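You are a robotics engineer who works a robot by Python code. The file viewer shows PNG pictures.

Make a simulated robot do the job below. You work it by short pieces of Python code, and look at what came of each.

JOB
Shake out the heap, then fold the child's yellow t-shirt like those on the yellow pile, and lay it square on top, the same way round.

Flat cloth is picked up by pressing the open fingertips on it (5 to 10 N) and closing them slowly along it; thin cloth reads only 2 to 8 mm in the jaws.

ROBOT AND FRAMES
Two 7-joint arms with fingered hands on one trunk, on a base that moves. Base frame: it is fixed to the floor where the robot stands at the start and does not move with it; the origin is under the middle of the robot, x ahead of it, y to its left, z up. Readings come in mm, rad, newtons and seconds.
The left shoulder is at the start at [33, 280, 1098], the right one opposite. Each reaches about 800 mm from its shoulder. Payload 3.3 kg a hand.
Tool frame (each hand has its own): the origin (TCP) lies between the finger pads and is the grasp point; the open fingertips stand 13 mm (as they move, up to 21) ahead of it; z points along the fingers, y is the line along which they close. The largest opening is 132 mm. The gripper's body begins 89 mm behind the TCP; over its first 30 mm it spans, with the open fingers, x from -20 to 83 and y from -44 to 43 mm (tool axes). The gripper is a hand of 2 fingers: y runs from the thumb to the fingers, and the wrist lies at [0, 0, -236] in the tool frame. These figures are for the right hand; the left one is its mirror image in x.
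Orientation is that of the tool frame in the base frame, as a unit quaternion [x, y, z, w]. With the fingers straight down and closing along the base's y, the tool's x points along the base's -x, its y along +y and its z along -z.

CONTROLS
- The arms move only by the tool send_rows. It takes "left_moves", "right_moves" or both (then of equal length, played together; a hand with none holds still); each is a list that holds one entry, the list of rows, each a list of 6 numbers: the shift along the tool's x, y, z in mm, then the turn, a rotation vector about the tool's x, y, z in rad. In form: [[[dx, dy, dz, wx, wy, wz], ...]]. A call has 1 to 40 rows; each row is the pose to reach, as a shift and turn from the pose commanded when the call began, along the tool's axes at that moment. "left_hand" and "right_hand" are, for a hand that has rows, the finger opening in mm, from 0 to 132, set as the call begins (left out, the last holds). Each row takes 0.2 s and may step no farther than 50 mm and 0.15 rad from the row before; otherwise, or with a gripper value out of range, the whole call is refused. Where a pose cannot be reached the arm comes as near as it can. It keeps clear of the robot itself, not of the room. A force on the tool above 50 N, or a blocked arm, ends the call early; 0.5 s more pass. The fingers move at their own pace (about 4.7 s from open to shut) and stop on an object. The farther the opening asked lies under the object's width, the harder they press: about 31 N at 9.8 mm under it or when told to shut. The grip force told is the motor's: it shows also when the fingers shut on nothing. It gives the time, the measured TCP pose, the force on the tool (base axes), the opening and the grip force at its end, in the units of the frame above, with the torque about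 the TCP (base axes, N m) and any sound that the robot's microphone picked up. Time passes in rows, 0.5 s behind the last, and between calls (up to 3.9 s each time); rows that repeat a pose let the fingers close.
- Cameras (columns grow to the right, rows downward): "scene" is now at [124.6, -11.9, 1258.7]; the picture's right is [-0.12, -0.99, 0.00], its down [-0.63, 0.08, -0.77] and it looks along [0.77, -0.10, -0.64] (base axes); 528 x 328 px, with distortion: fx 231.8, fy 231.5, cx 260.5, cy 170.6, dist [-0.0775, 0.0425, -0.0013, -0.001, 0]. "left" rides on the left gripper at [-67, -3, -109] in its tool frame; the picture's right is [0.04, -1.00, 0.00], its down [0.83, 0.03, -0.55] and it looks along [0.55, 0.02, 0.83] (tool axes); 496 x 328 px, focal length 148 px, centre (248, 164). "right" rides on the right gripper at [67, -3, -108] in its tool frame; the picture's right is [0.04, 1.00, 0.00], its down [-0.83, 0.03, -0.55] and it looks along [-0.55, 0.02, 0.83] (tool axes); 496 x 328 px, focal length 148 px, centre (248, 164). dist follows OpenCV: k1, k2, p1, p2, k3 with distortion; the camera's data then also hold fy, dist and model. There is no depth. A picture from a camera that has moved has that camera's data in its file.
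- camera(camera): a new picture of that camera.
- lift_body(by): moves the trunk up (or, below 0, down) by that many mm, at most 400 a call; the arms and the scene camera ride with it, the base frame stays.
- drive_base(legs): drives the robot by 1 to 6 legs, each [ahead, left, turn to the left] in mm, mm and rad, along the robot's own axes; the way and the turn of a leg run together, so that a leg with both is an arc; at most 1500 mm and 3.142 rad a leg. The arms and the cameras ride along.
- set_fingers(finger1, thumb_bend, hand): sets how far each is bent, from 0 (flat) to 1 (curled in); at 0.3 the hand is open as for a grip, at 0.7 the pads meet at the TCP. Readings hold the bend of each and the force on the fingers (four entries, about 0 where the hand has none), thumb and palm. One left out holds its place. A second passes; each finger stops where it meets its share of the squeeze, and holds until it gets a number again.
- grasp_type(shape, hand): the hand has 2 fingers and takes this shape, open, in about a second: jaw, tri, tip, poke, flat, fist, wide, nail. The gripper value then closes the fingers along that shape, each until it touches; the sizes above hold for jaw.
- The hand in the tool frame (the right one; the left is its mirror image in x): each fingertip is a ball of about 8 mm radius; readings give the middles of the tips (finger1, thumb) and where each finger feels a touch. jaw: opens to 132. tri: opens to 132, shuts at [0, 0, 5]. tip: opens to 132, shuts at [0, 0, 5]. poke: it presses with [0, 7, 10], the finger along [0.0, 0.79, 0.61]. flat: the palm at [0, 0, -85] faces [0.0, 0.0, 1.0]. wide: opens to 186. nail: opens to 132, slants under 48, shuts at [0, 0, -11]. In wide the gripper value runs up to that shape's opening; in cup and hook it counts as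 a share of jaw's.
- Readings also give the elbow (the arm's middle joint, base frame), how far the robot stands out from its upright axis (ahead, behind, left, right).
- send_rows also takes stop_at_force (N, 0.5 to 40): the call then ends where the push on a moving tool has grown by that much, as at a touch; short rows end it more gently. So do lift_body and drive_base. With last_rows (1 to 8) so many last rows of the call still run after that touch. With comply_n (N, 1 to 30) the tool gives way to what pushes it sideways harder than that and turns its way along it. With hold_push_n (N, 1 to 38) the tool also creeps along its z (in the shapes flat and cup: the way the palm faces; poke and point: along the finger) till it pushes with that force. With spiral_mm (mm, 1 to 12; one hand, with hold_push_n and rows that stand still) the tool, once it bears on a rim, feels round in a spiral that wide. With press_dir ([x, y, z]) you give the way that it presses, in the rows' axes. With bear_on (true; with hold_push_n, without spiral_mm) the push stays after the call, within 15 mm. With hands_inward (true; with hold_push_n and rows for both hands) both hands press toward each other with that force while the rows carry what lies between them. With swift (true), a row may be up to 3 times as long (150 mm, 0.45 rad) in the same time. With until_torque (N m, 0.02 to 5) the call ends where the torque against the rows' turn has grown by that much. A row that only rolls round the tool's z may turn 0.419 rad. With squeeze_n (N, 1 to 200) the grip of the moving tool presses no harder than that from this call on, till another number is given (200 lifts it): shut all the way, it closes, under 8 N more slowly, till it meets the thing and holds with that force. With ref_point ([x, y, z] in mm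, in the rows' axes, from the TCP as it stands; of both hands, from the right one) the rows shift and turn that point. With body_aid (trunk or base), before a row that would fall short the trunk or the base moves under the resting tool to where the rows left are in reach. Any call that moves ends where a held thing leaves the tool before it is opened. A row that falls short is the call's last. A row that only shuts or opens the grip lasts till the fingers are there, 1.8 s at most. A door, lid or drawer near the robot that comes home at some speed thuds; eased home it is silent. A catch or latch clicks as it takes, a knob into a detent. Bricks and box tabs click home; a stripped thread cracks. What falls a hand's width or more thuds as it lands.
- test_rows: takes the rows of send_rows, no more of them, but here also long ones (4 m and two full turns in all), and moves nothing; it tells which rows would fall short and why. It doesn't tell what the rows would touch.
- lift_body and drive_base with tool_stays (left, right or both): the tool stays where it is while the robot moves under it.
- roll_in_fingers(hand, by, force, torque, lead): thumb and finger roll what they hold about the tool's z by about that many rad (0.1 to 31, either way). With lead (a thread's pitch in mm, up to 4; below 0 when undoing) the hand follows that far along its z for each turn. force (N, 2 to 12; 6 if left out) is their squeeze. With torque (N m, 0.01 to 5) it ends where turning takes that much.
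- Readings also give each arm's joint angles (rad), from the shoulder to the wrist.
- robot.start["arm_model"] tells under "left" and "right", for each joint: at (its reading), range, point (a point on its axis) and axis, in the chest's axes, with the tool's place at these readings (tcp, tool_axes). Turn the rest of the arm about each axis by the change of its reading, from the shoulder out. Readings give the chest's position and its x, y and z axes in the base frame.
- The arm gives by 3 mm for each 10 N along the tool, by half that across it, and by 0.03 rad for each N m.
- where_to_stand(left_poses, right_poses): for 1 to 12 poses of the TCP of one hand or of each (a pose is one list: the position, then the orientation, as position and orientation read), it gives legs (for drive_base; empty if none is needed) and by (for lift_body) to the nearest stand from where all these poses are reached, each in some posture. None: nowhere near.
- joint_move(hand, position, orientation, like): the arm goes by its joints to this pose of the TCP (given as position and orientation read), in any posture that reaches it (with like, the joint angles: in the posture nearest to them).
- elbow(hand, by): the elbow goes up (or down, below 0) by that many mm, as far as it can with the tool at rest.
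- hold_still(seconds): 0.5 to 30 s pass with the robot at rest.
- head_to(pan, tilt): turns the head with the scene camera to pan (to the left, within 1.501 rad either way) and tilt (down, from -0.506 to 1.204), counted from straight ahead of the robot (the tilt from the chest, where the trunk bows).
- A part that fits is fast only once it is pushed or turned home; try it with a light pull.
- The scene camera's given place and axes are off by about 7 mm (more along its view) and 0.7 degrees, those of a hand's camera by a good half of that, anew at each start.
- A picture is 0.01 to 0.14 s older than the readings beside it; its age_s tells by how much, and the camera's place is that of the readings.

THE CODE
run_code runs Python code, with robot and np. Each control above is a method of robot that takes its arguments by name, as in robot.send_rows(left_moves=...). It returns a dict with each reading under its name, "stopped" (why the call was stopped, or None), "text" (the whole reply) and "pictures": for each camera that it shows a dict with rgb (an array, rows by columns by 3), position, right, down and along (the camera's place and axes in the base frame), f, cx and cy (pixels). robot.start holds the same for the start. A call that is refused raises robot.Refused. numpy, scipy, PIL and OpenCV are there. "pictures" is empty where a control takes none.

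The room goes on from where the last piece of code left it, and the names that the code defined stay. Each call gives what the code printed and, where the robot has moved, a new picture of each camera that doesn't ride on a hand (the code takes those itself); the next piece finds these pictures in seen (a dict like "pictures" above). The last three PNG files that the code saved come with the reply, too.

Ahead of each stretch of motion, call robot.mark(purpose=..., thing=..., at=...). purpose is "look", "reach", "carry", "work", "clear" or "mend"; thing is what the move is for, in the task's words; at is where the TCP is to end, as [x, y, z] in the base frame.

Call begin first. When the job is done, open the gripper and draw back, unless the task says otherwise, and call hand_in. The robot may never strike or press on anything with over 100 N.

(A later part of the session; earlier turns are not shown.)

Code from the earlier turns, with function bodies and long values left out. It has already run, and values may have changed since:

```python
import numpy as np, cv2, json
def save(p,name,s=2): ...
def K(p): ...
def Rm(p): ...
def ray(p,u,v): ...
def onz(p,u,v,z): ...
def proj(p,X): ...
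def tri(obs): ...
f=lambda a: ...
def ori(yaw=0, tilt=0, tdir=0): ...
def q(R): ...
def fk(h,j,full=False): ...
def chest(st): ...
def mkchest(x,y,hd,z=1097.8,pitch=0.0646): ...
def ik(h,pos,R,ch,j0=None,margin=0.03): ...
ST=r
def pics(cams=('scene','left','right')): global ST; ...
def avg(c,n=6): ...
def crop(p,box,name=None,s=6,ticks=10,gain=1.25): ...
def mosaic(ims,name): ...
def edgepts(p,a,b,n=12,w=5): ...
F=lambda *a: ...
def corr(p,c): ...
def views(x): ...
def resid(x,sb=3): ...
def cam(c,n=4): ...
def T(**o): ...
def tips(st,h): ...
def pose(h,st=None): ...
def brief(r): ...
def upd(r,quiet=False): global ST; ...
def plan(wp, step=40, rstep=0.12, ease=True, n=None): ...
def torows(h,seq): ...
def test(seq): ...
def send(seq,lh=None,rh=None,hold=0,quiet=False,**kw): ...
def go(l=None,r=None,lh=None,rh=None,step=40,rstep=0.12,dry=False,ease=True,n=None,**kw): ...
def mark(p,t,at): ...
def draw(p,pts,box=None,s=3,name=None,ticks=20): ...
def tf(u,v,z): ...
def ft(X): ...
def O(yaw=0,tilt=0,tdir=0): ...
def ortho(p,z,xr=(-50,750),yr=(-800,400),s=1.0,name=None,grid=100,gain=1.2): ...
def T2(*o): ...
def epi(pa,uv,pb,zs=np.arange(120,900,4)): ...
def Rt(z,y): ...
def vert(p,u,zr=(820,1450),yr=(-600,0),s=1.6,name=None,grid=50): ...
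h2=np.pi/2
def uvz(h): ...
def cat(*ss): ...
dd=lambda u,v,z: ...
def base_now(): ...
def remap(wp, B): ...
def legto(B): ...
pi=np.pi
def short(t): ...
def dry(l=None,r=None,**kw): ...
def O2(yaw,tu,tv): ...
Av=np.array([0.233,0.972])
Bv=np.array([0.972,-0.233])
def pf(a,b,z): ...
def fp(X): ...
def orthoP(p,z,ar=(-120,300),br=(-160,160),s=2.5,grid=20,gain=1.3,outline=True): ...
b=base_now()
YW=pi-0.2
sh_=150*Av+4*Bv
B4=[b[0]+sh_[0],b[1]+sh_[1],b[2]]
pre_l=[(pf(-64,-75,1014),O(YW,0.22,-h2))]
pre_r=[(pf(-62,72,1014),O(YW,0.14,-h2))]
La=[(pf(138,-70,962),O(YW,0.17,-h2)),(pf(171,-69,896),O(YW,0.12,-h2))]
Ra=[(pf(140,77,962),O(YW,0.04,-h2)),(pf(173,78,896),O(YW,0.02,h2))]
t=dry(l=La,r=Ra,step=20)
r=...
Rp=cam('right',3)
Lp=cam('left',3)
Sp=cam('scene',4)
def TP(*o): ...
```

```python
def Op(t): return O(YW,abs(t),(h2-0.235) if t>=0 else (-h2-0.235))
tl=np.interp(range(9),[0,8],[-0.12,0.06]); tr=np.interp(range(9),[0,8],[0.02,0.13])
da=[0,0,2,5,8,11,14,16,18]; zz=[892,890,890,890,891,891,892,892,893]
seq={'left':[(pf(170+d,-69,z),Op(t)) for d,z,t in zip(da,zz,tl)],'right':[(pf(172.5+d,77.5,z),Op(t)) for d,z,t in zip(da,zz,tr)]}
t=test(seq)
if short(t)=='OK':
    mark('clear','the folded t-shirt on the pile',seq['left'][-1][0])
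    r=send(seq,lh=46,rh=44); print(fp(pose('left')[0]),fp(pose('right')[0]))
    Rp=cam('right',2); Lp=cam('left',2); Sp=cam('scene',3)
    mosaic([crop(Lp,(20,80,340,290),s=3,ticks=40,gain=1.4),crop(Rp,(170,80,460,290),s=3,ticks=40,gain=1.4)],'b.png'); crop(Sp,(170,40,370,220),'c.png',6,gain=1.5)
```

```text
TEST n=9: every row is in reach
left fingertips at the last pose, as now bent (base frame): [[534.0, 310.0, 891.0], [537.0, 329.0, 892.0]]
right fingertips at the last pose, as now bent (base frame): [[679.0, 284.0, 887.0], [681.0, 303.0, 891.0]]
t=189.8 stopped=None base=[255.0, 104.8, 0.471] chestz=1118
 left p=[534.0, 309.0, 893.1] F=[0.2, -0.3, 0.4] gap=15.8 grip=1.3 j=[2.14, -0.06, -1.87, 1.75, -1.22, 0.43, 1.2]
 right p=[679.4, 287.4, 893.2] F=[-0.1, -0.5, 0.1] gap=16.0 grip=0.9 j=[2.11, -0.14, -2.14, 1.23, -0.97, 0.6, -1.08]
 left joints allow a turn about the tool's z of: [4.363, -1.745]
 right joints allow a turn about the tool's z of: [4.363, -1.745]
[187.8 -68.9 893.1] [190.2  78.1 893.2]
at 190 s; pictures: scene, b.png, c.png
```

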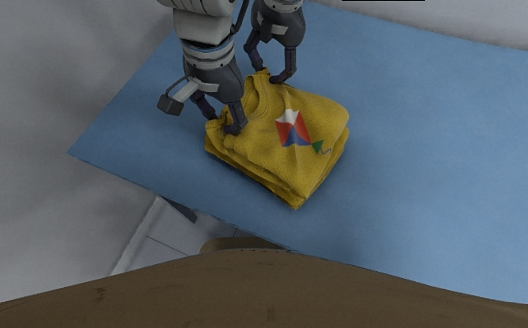

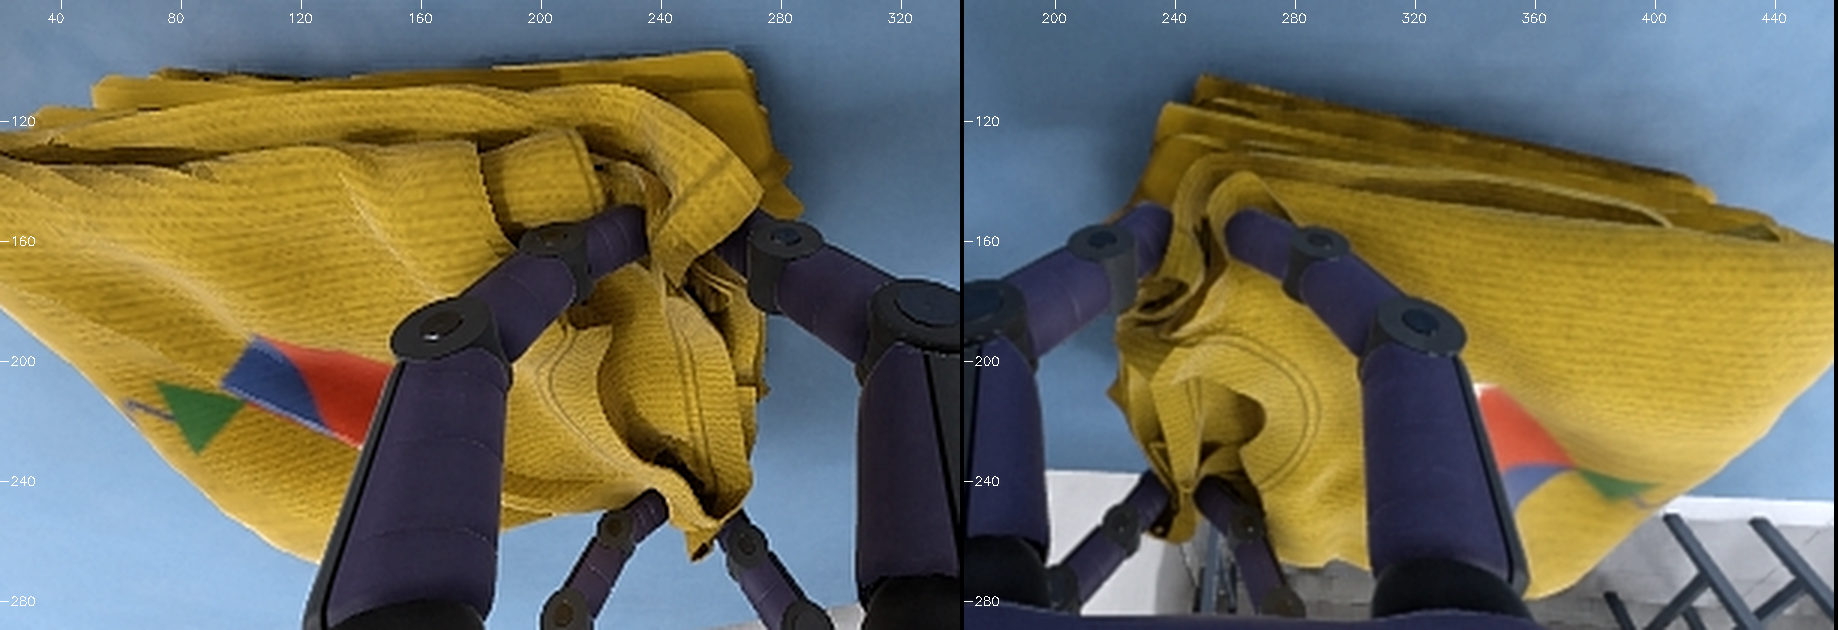

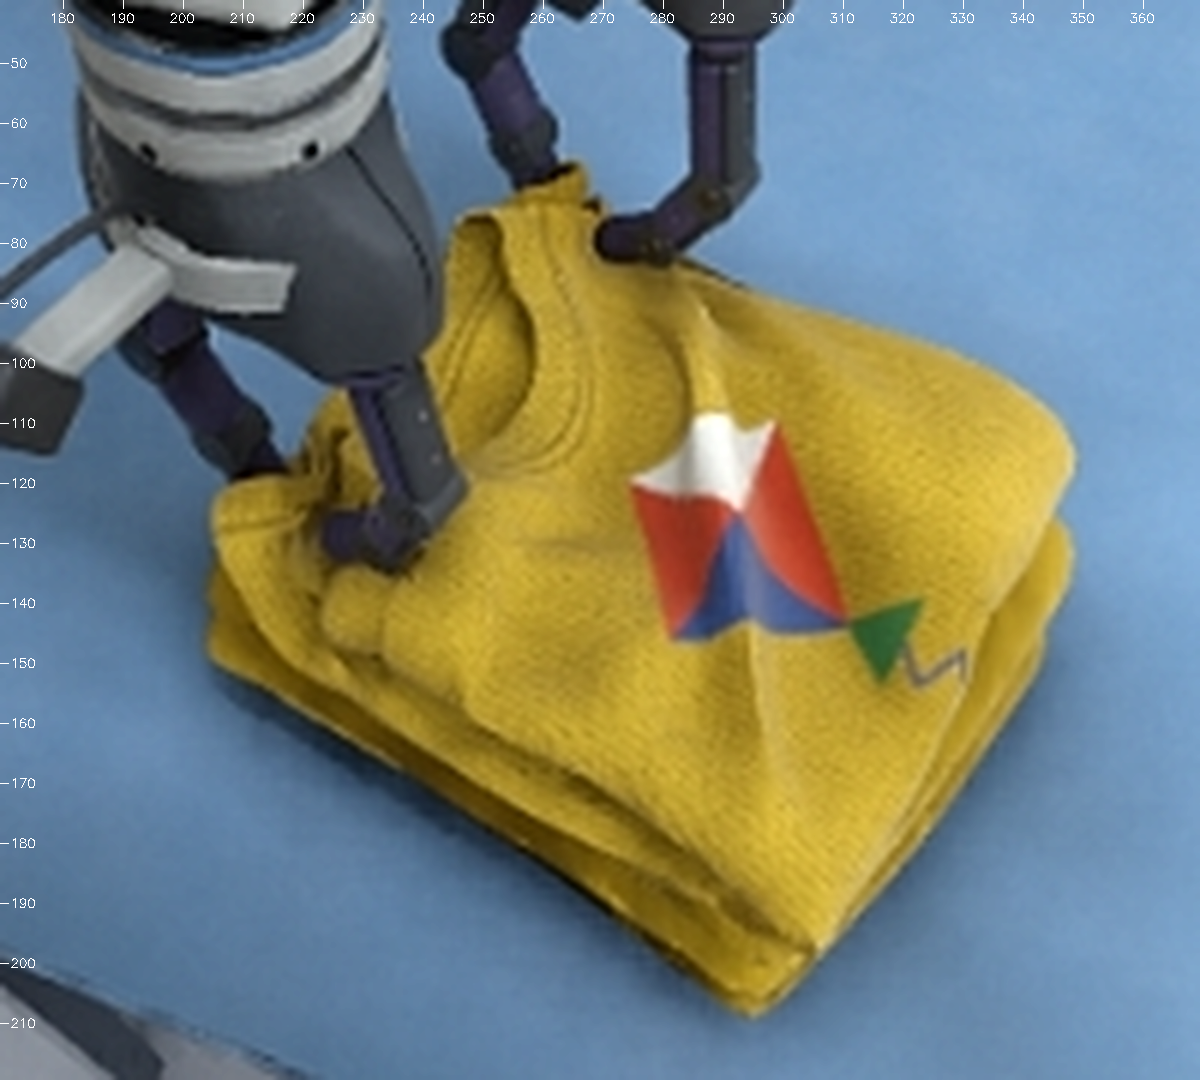

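```python
ps=cam('scene',3); pl=cam('left',3); pr=cam('right',3)
from PIL import Image
def big(p,s=2.5):
    im=Image.fromarray(np.clip(p['rgb'],0,255).astype(np.uint8))
    return im.resize((int(im.width*s),int(im.height*s)),Image.LANCZOS)
big(ps).save('s.png'); big(pl).save('l.png'); big(pr).save('r.png')
print(ST.keys())
print(fp(pose('left')[0]), fp(pose('right')[0]))
```

```text
dict_keys(['stopped', 'text', 'clock', 'left_position', 'left_orientation', 'left_ft_force', 'left_wrist_torque', 'left_finger_gap', 'left_gripper_force', 'left_shape', 'left_bend', 'left_finger forces', 'left_fingertips', 'left_joint angles', 'left_elbow', 'right_position', 'right_orientation', 'right_ft_force', 'right_wrist_torque', 'right_finger_gap', 'right_gripper_force', 'right_shape', 'right_bend', 'right_finger forces', 'right_fingertips', 'right_joint angles', 'right_elbow', "left joints allow a turn about the tool's z of", "right joints allow a turn about the tool's z of", 'trunk travel left (down, up)', 'robot x, y, heading', 'stands out', 'chest position', 'chest axes', 'head pan, tilt', 'pictures'])
[187.8 -68.9 893.1] [190.2  78.1 893.2]
at 190 s; pictures: s.png, l.png, r.png
```

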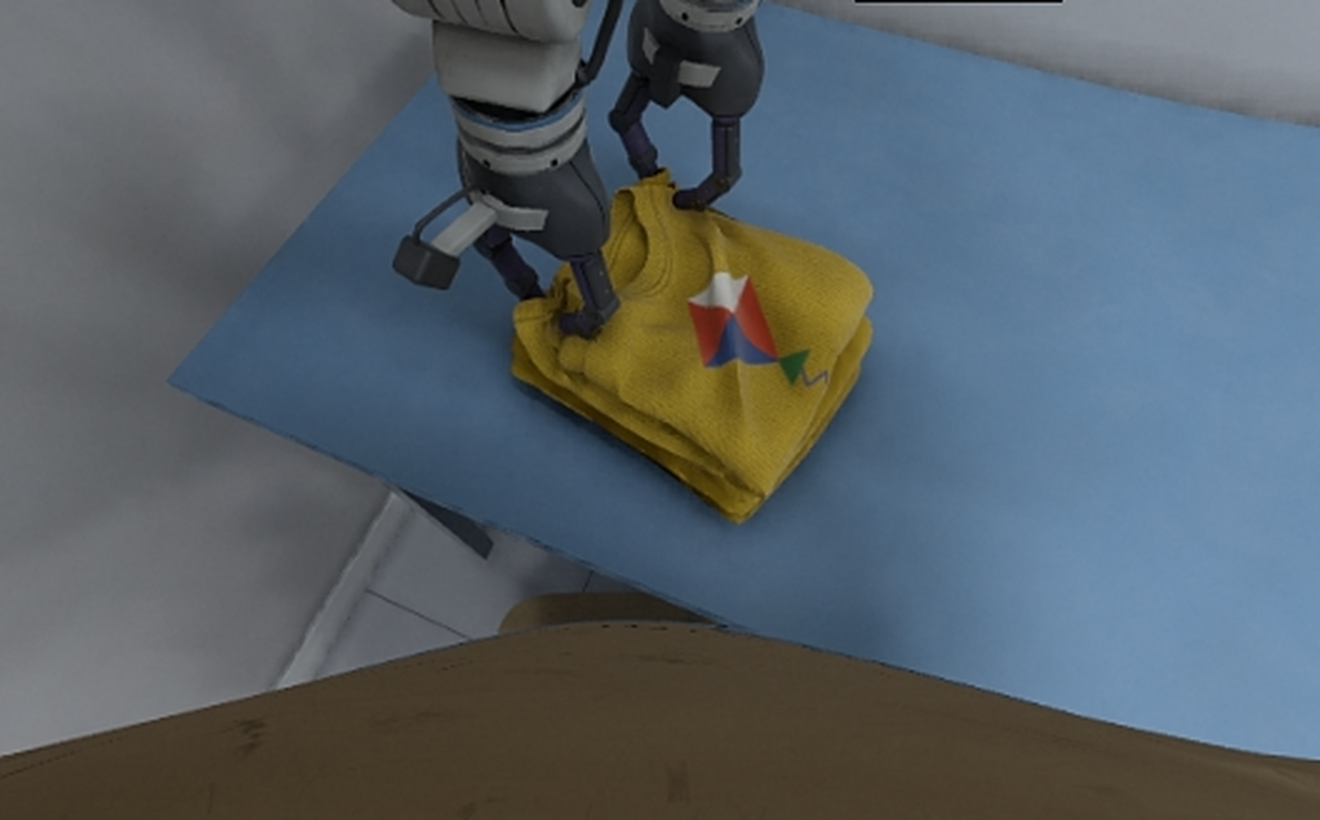

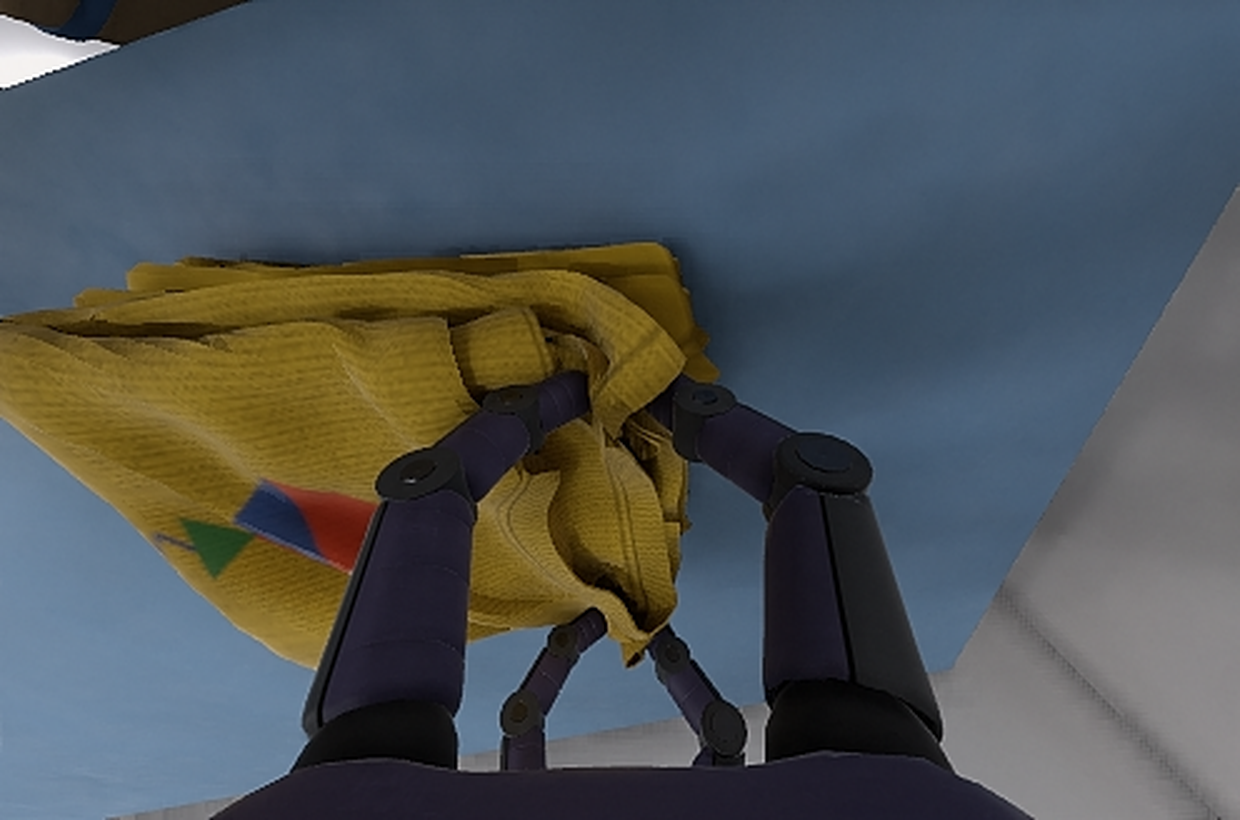

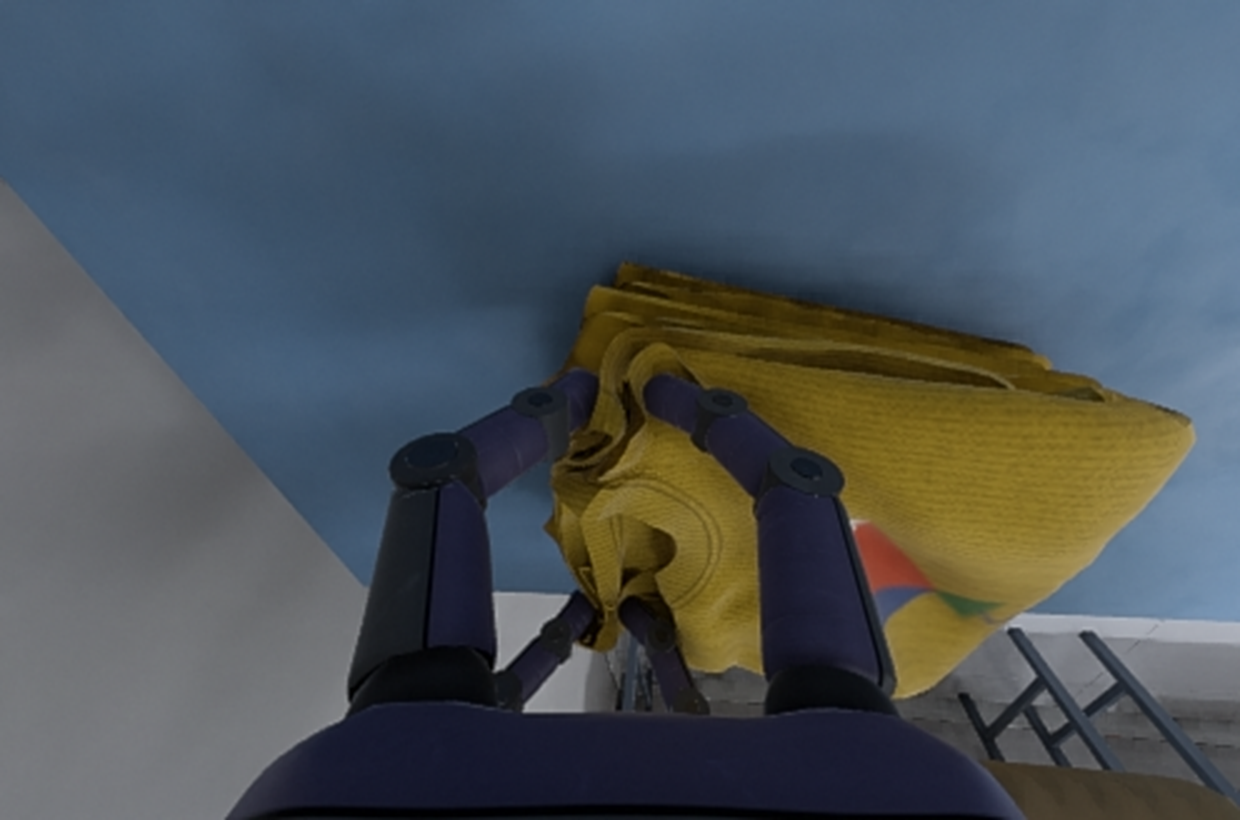

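```python
import inspect
mark('clear','yellow t-shirt',pose('left')[0])
r=robot.hold_still(seconds=1.0); upd(r)
print(ST['clock'],ST['left_finger_gap'],ST['right_finger_gap'],ST['left_gripper_force'],ST['right_gripper_force'],ST['left_ft_force'],ST['right_ft_force'])
print(ST['left_fingertips'],ST['right_fingertips'],ST['left_finger forces'],ST['right_finger forces'])
ps=cam('scene',3); pl=cam('left',3); pr=cam('right',3)
big(ps).save('s.png'); big(pl).save('l.png'); big(pr).save('r.png')
```

```text
t=191.3 stopped=None base=[255.0, 104.8, 0.471] chestz=1118
 left p=[534.1, 308.8, 893.1] F=[0.4, -0.3, 0.3] gap=13.0 grip=0.4 j=[2.14, -0.06, -1.87, 1.75, -1.22, 0.43, 1.2]
 right p=[679.4, 287.3, 893.2] F=[-0.1, -0.4, 0.1] gap=15.8 grip=0.3 j=[2.11, -0.14, -2.14, 1.23, -0.97, 0.6, -1.08]
191.3 13.0 15.8 0.4 0.3 [0.4, -0.3, 0.3] [-0.1, -0.4, 0.1]
[[0.1, 14.1, 5.3], [-0.1, -13.6, 5.1]] [[-0.3, 13.5, 4.9], [0.1, -15.6, 4.4]] [0.0, 0.1, 0.0, 0.0, 0.0, 0.0] [0.1, 0.0, 0.0, 0.0, 0.0, 0.0]
at 192 s; pictures: scene, s.png, l.png, r.png
```

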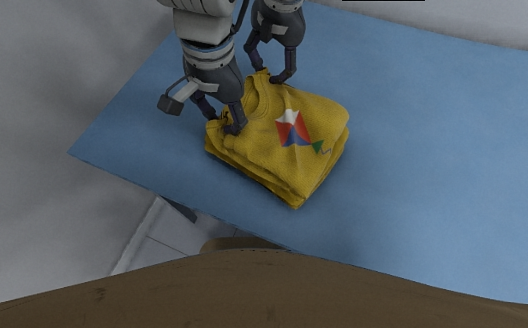

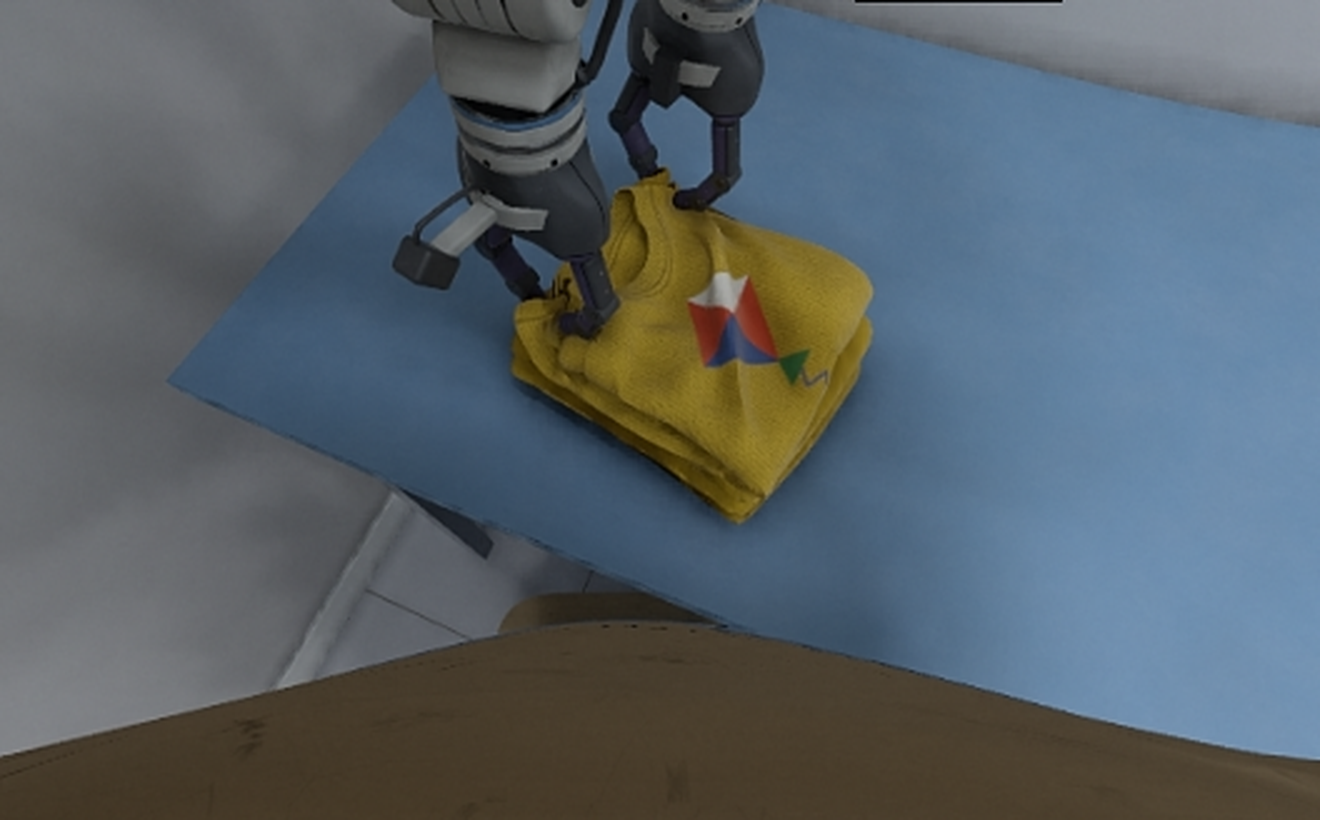

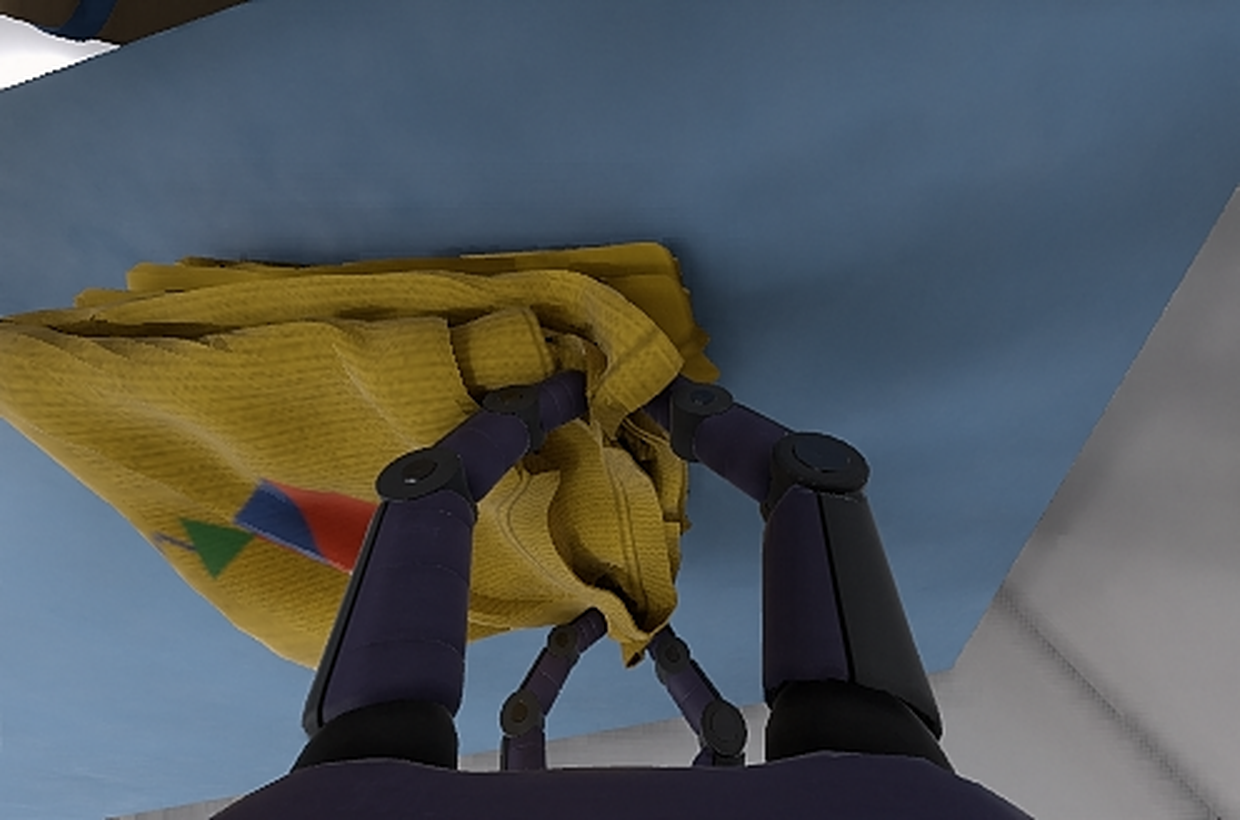

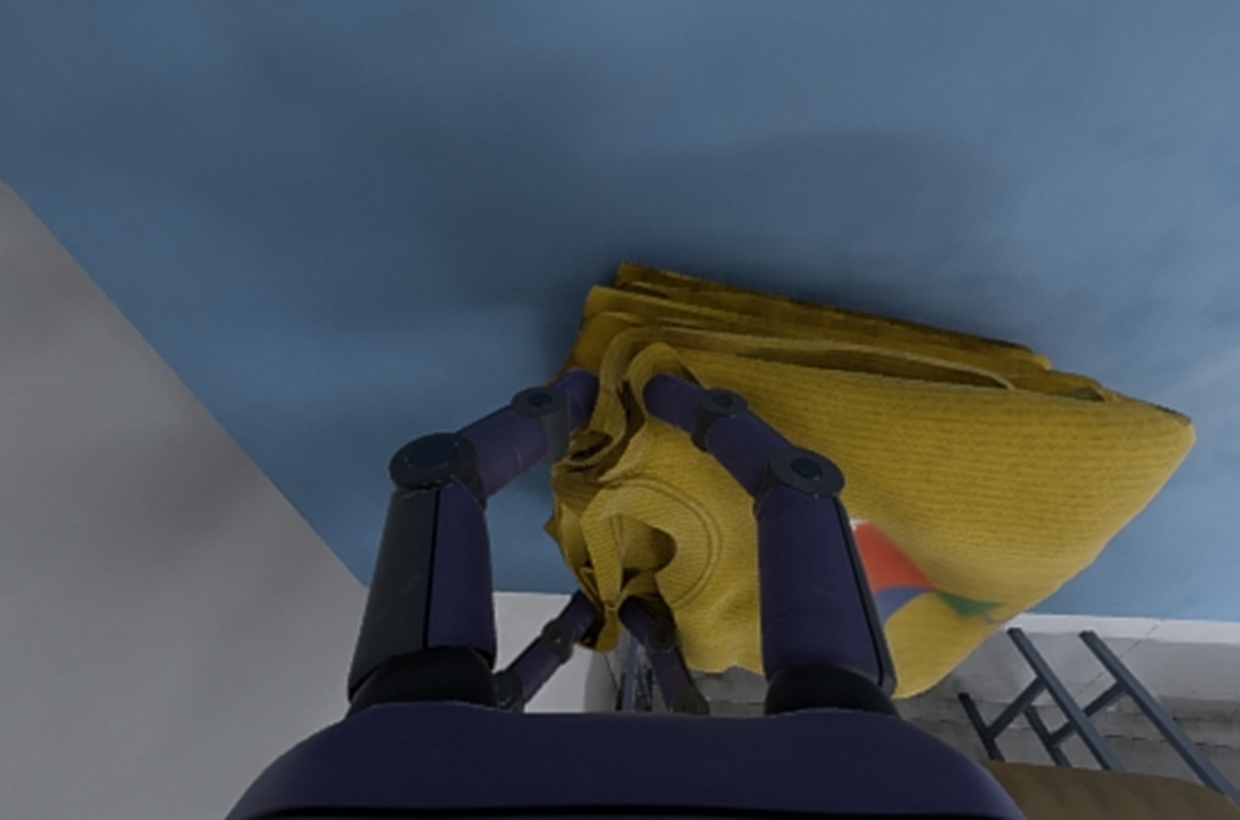

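```python
import dis
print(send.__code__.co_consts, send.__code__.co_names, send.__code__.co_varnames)
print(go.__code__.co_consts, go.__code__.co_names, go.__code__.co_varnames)
print(ST['text'][:1500])
for aL,aR,t in [(204,206,0.2),(215,215,0.25),(225,225,0.3),(235,235,0.35)]:
    print(aL,aR,t,dry(l=[(pf(aL,-69,894),Op(0.06))],r=[(pf(aR,78,894),Op(t))],step=6))
im=crop(pl,(160,85,310,200),'l.png',s=8)
im=crop(pr,(190,95,320,210),'r.png',s=8)
im=crop(ps,(190,55,370,220),'s.png',s=6)
```

```text
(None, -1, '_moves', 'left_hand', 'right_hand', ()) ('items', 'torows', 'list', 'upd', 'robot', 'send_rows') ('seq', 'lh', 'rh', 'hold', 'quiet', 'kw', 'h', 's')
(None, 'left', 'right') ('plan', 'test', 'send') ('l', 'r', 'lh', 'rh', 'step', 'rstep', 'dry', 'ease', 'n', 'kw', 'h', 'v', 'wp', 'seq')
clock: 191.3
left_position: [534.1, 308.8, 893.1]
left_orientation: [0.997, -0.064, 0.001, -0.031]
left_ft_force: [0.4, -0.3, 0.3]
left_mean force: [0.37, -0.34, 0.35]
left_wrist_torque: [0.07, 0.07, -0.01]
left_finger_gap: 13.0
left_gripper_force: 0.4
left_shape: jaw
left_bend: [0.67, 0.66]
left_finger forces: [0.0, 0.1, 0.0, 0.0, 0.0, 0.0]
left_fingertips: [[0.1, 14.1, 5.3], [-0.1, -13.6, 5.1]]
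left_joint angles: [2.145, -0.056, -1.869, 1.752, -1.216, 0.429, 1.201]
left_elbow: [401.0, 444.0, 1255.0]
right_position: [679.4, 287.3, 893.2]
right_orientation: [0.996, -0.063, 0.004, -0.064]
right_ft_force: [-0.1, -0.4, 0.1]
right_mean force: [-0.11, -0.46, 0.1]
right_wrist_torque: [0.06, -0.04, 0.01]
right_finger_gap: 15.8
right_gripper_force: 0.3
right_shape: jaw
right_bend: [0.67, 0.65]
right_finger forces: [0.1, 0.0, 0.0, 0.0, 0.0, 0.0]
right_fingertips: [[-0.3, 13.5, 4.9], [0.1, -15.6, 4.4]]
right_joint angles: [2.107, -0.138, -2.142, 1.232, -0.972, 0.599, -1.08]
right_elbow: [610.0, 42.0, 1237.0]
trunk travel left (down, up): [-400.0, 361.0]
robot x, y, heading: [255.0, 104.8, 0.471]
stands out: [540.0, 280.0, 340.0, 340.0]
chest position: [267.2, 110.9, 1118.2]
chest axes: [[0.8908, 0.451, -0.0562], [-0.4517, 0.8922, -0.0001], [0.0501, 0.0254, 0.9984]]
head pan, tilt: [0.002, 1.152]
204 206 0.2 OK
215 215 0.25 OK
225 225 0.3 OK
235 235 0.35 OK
at 192 s; pictures: scene, l.png, r.png, s.png
```

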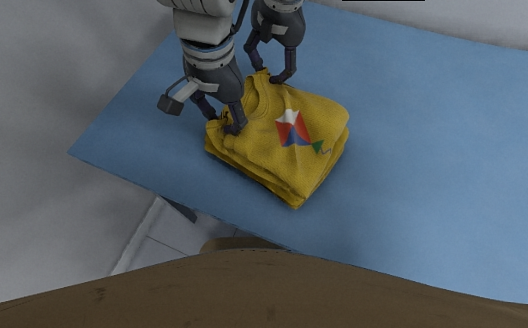

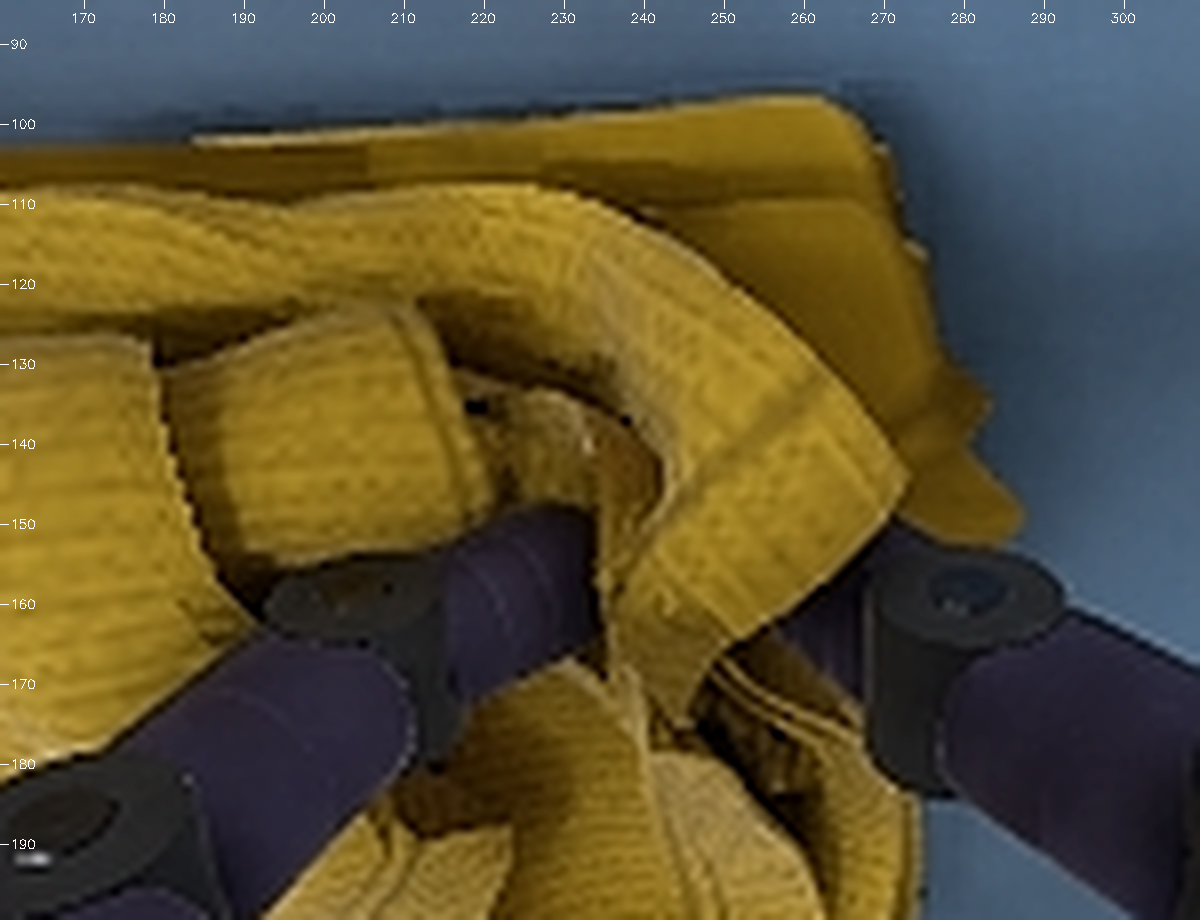

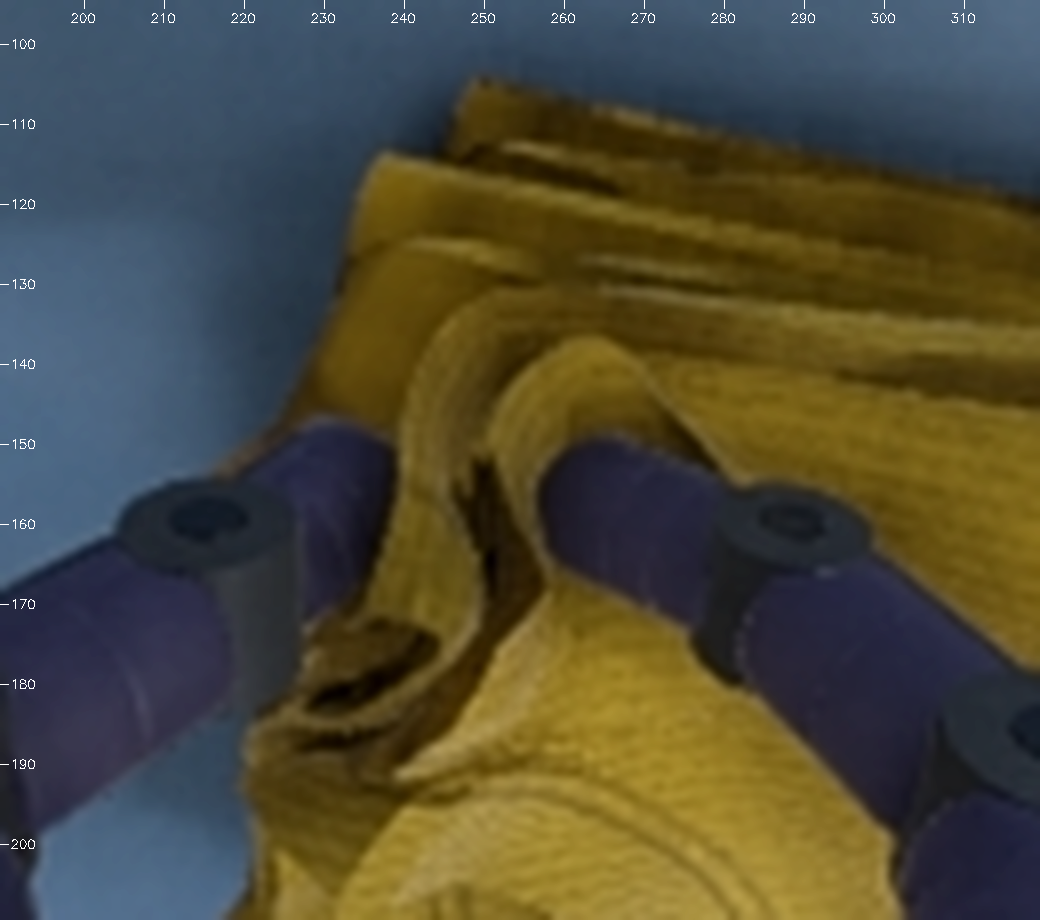

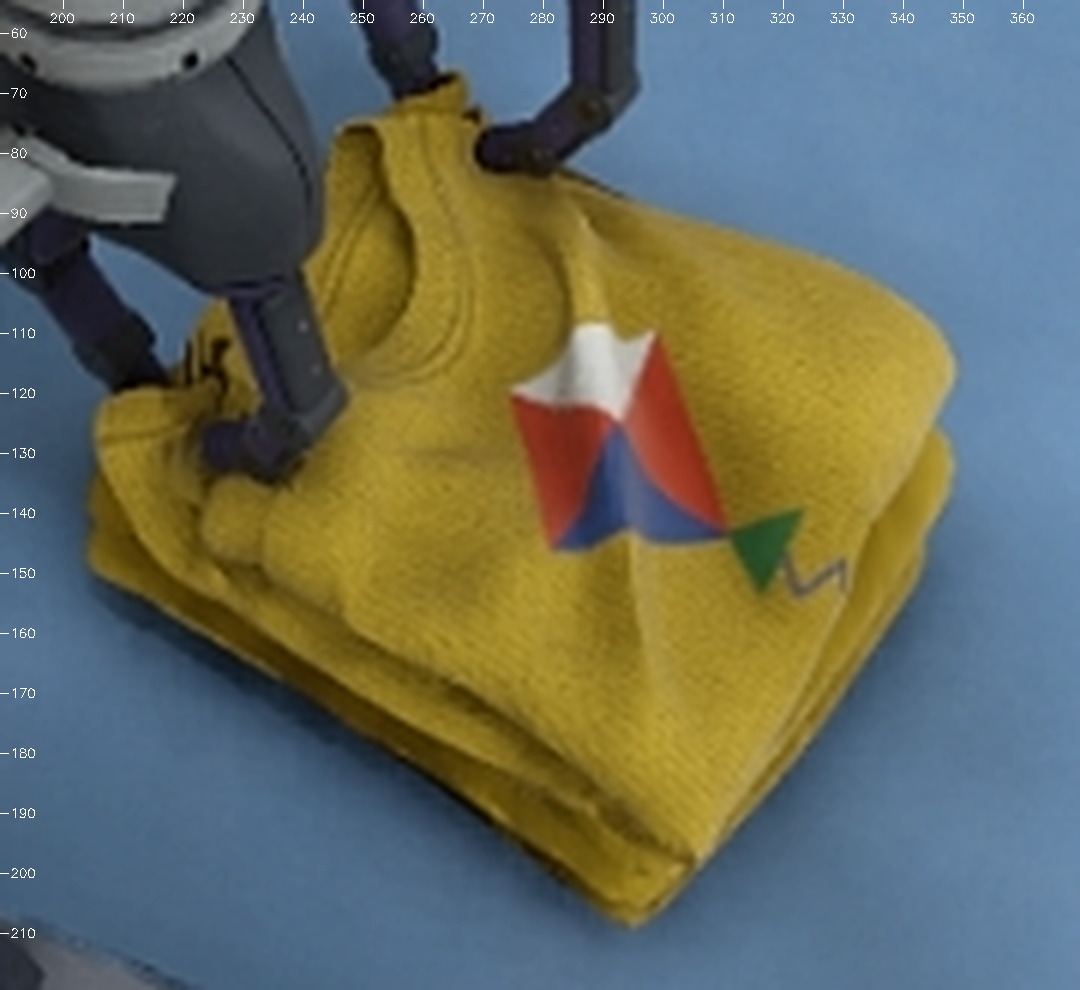

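```python
mark('clear','yellow t-shirt',pf(206,-69,894))
go(l=[(pf(206,-69,894),Op(0.06))],r=[(pf(207,78,895),Op(0.2))],lh=52,rh=52,n=7,ease=False,squeeze_n=200)
print(ST['stopped'],ST['left_finger_gap'],ST['right_finger_gap'],ST['left_fingertips'],ST['right_fingertips'])
ps=cam('scene',3); pl=cam('left',3); pr=cam('right',3)
im=crop(pl,(130,85,330,230),'l.png',s=6)
im=crop(pr,(170,85,370,230),'r.png',s=6)
im=crop(ps,(180,45,370,220),'s.png',s=6)
```

```text
t=194.1 stopped=None base=[255.0, 104.8, 0.471] chestz=1118
 left p=[536.3, 326.9, 894.6] F=[0.3, -0.2, 0.3] gap=51.8 grip=0.1 j=[2.15, -0.01, -1.89, 1.76, -1.22, 0.43, 1.16]
 right p=[682.1, 304.2, 895.0] F=[0.0, -0.1, -0.2] gap=51.7 grip=0.0 j=[2.1, -0.12, -2.11, 1.24, -0.94, 0.53, -1.05]
 left joints allow a turn about the tool's z of: [4.363, -1.92]
 right joints allow a turn about the tool's z of: [4.363, -1.92]
None 51.8 51.7 [[0.0, 33.8, 4.5], [-0.3, -34.9, 4.7]] [[-0.8, 34.3, 5.6], [0.3, -34.2, 4.7]]
at 194 s; pictures: scene, l.png, r.png, s.png
```

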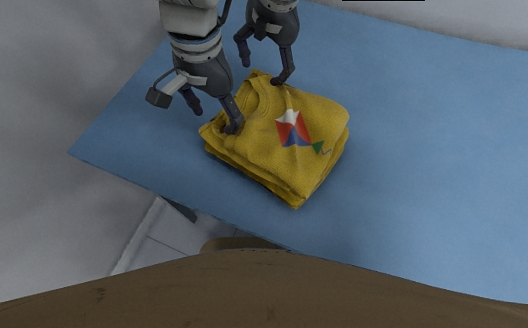

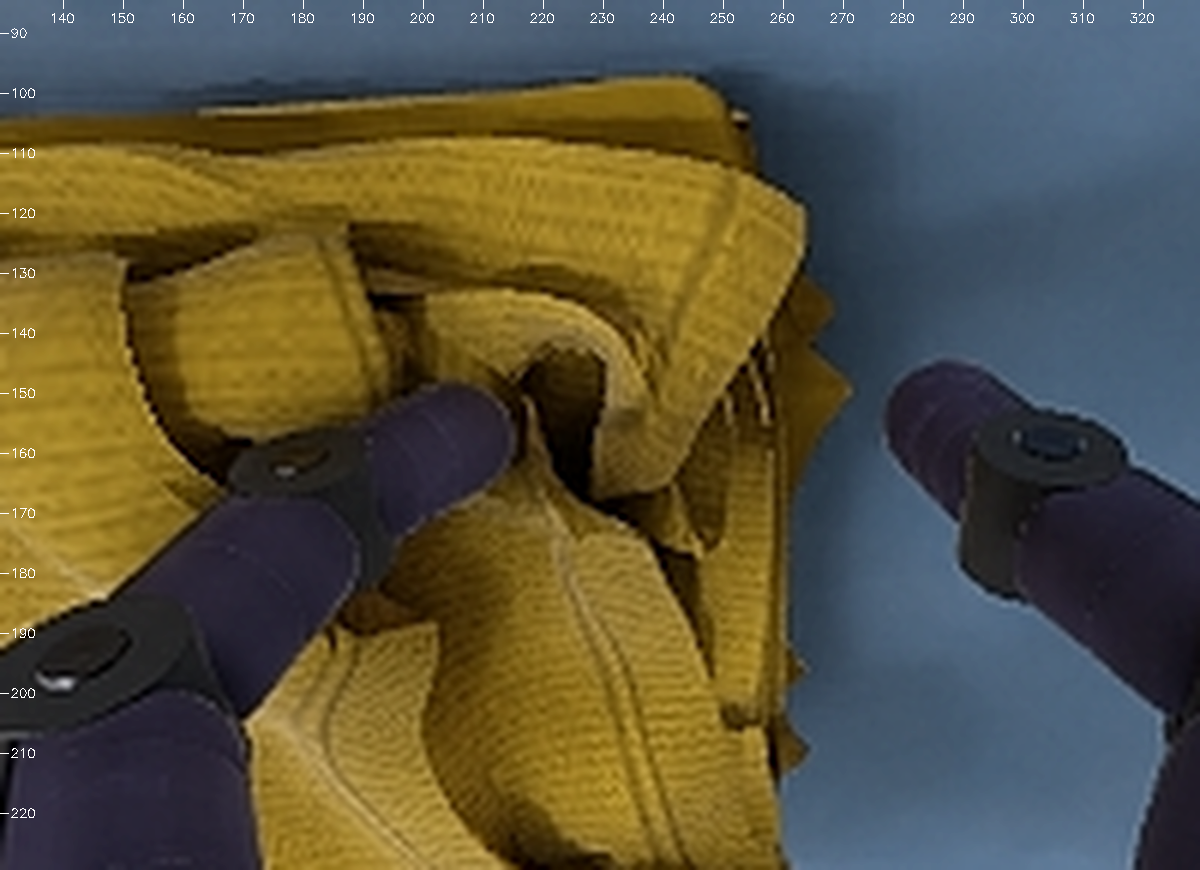

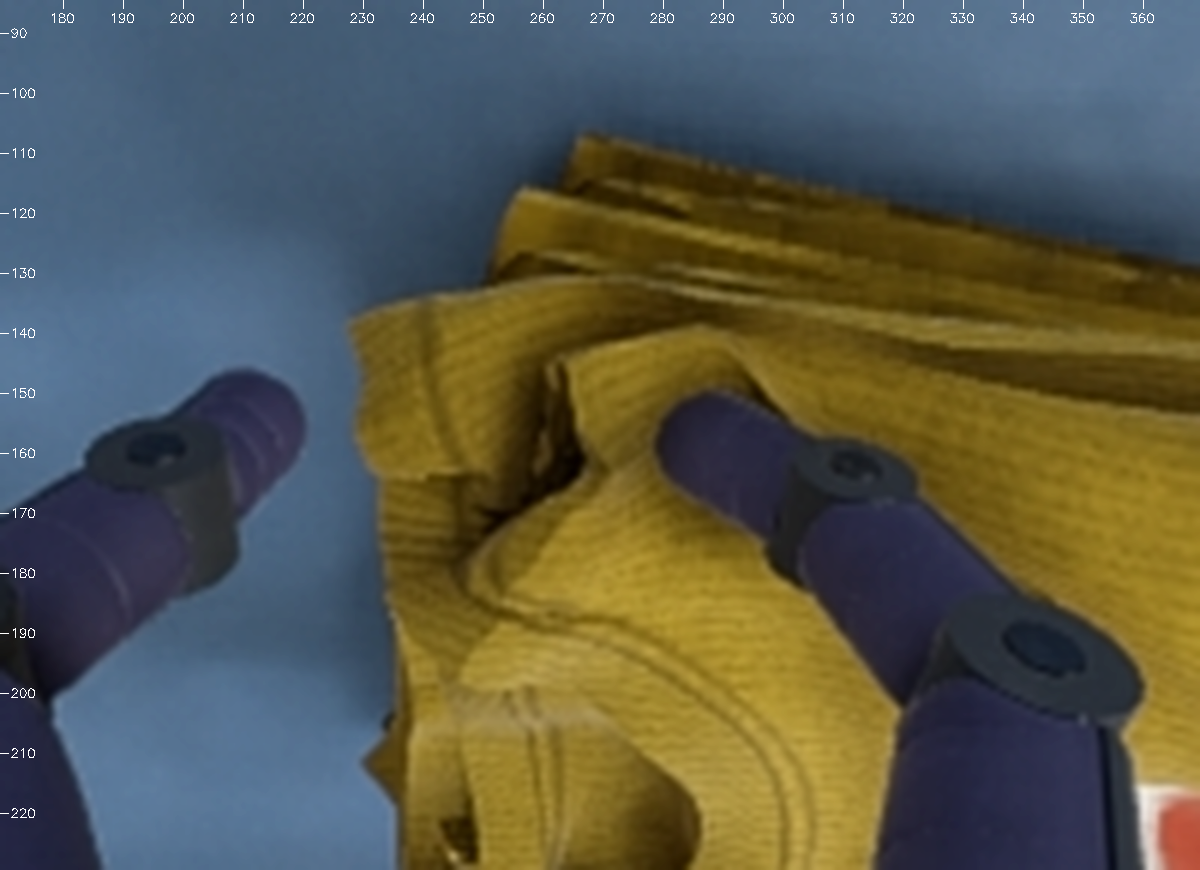

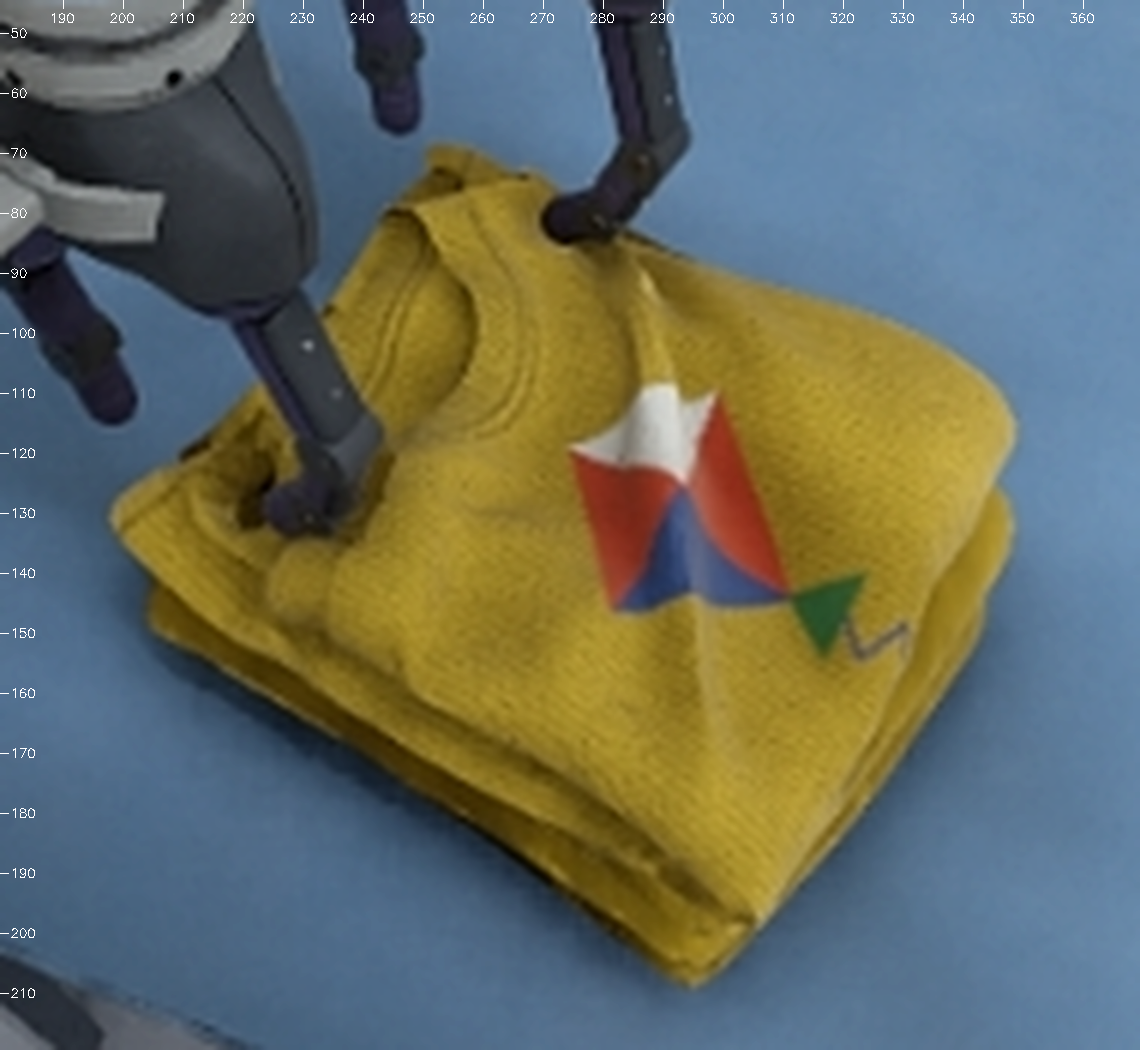

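```python
ims=[orthoP(p,885,(-60,290),(-150,150),s=2.4) for p in (ps,pl,pr)]
mosaic(ims[:1],'s.png'); mosaic(ims[1:2],'l.png'); mosaic(ims[2:],'r.png')
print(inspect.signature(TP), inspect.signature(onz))
```

```text
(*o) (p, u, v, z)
at 194 s; pictures: s.png, l.png, r.png
```

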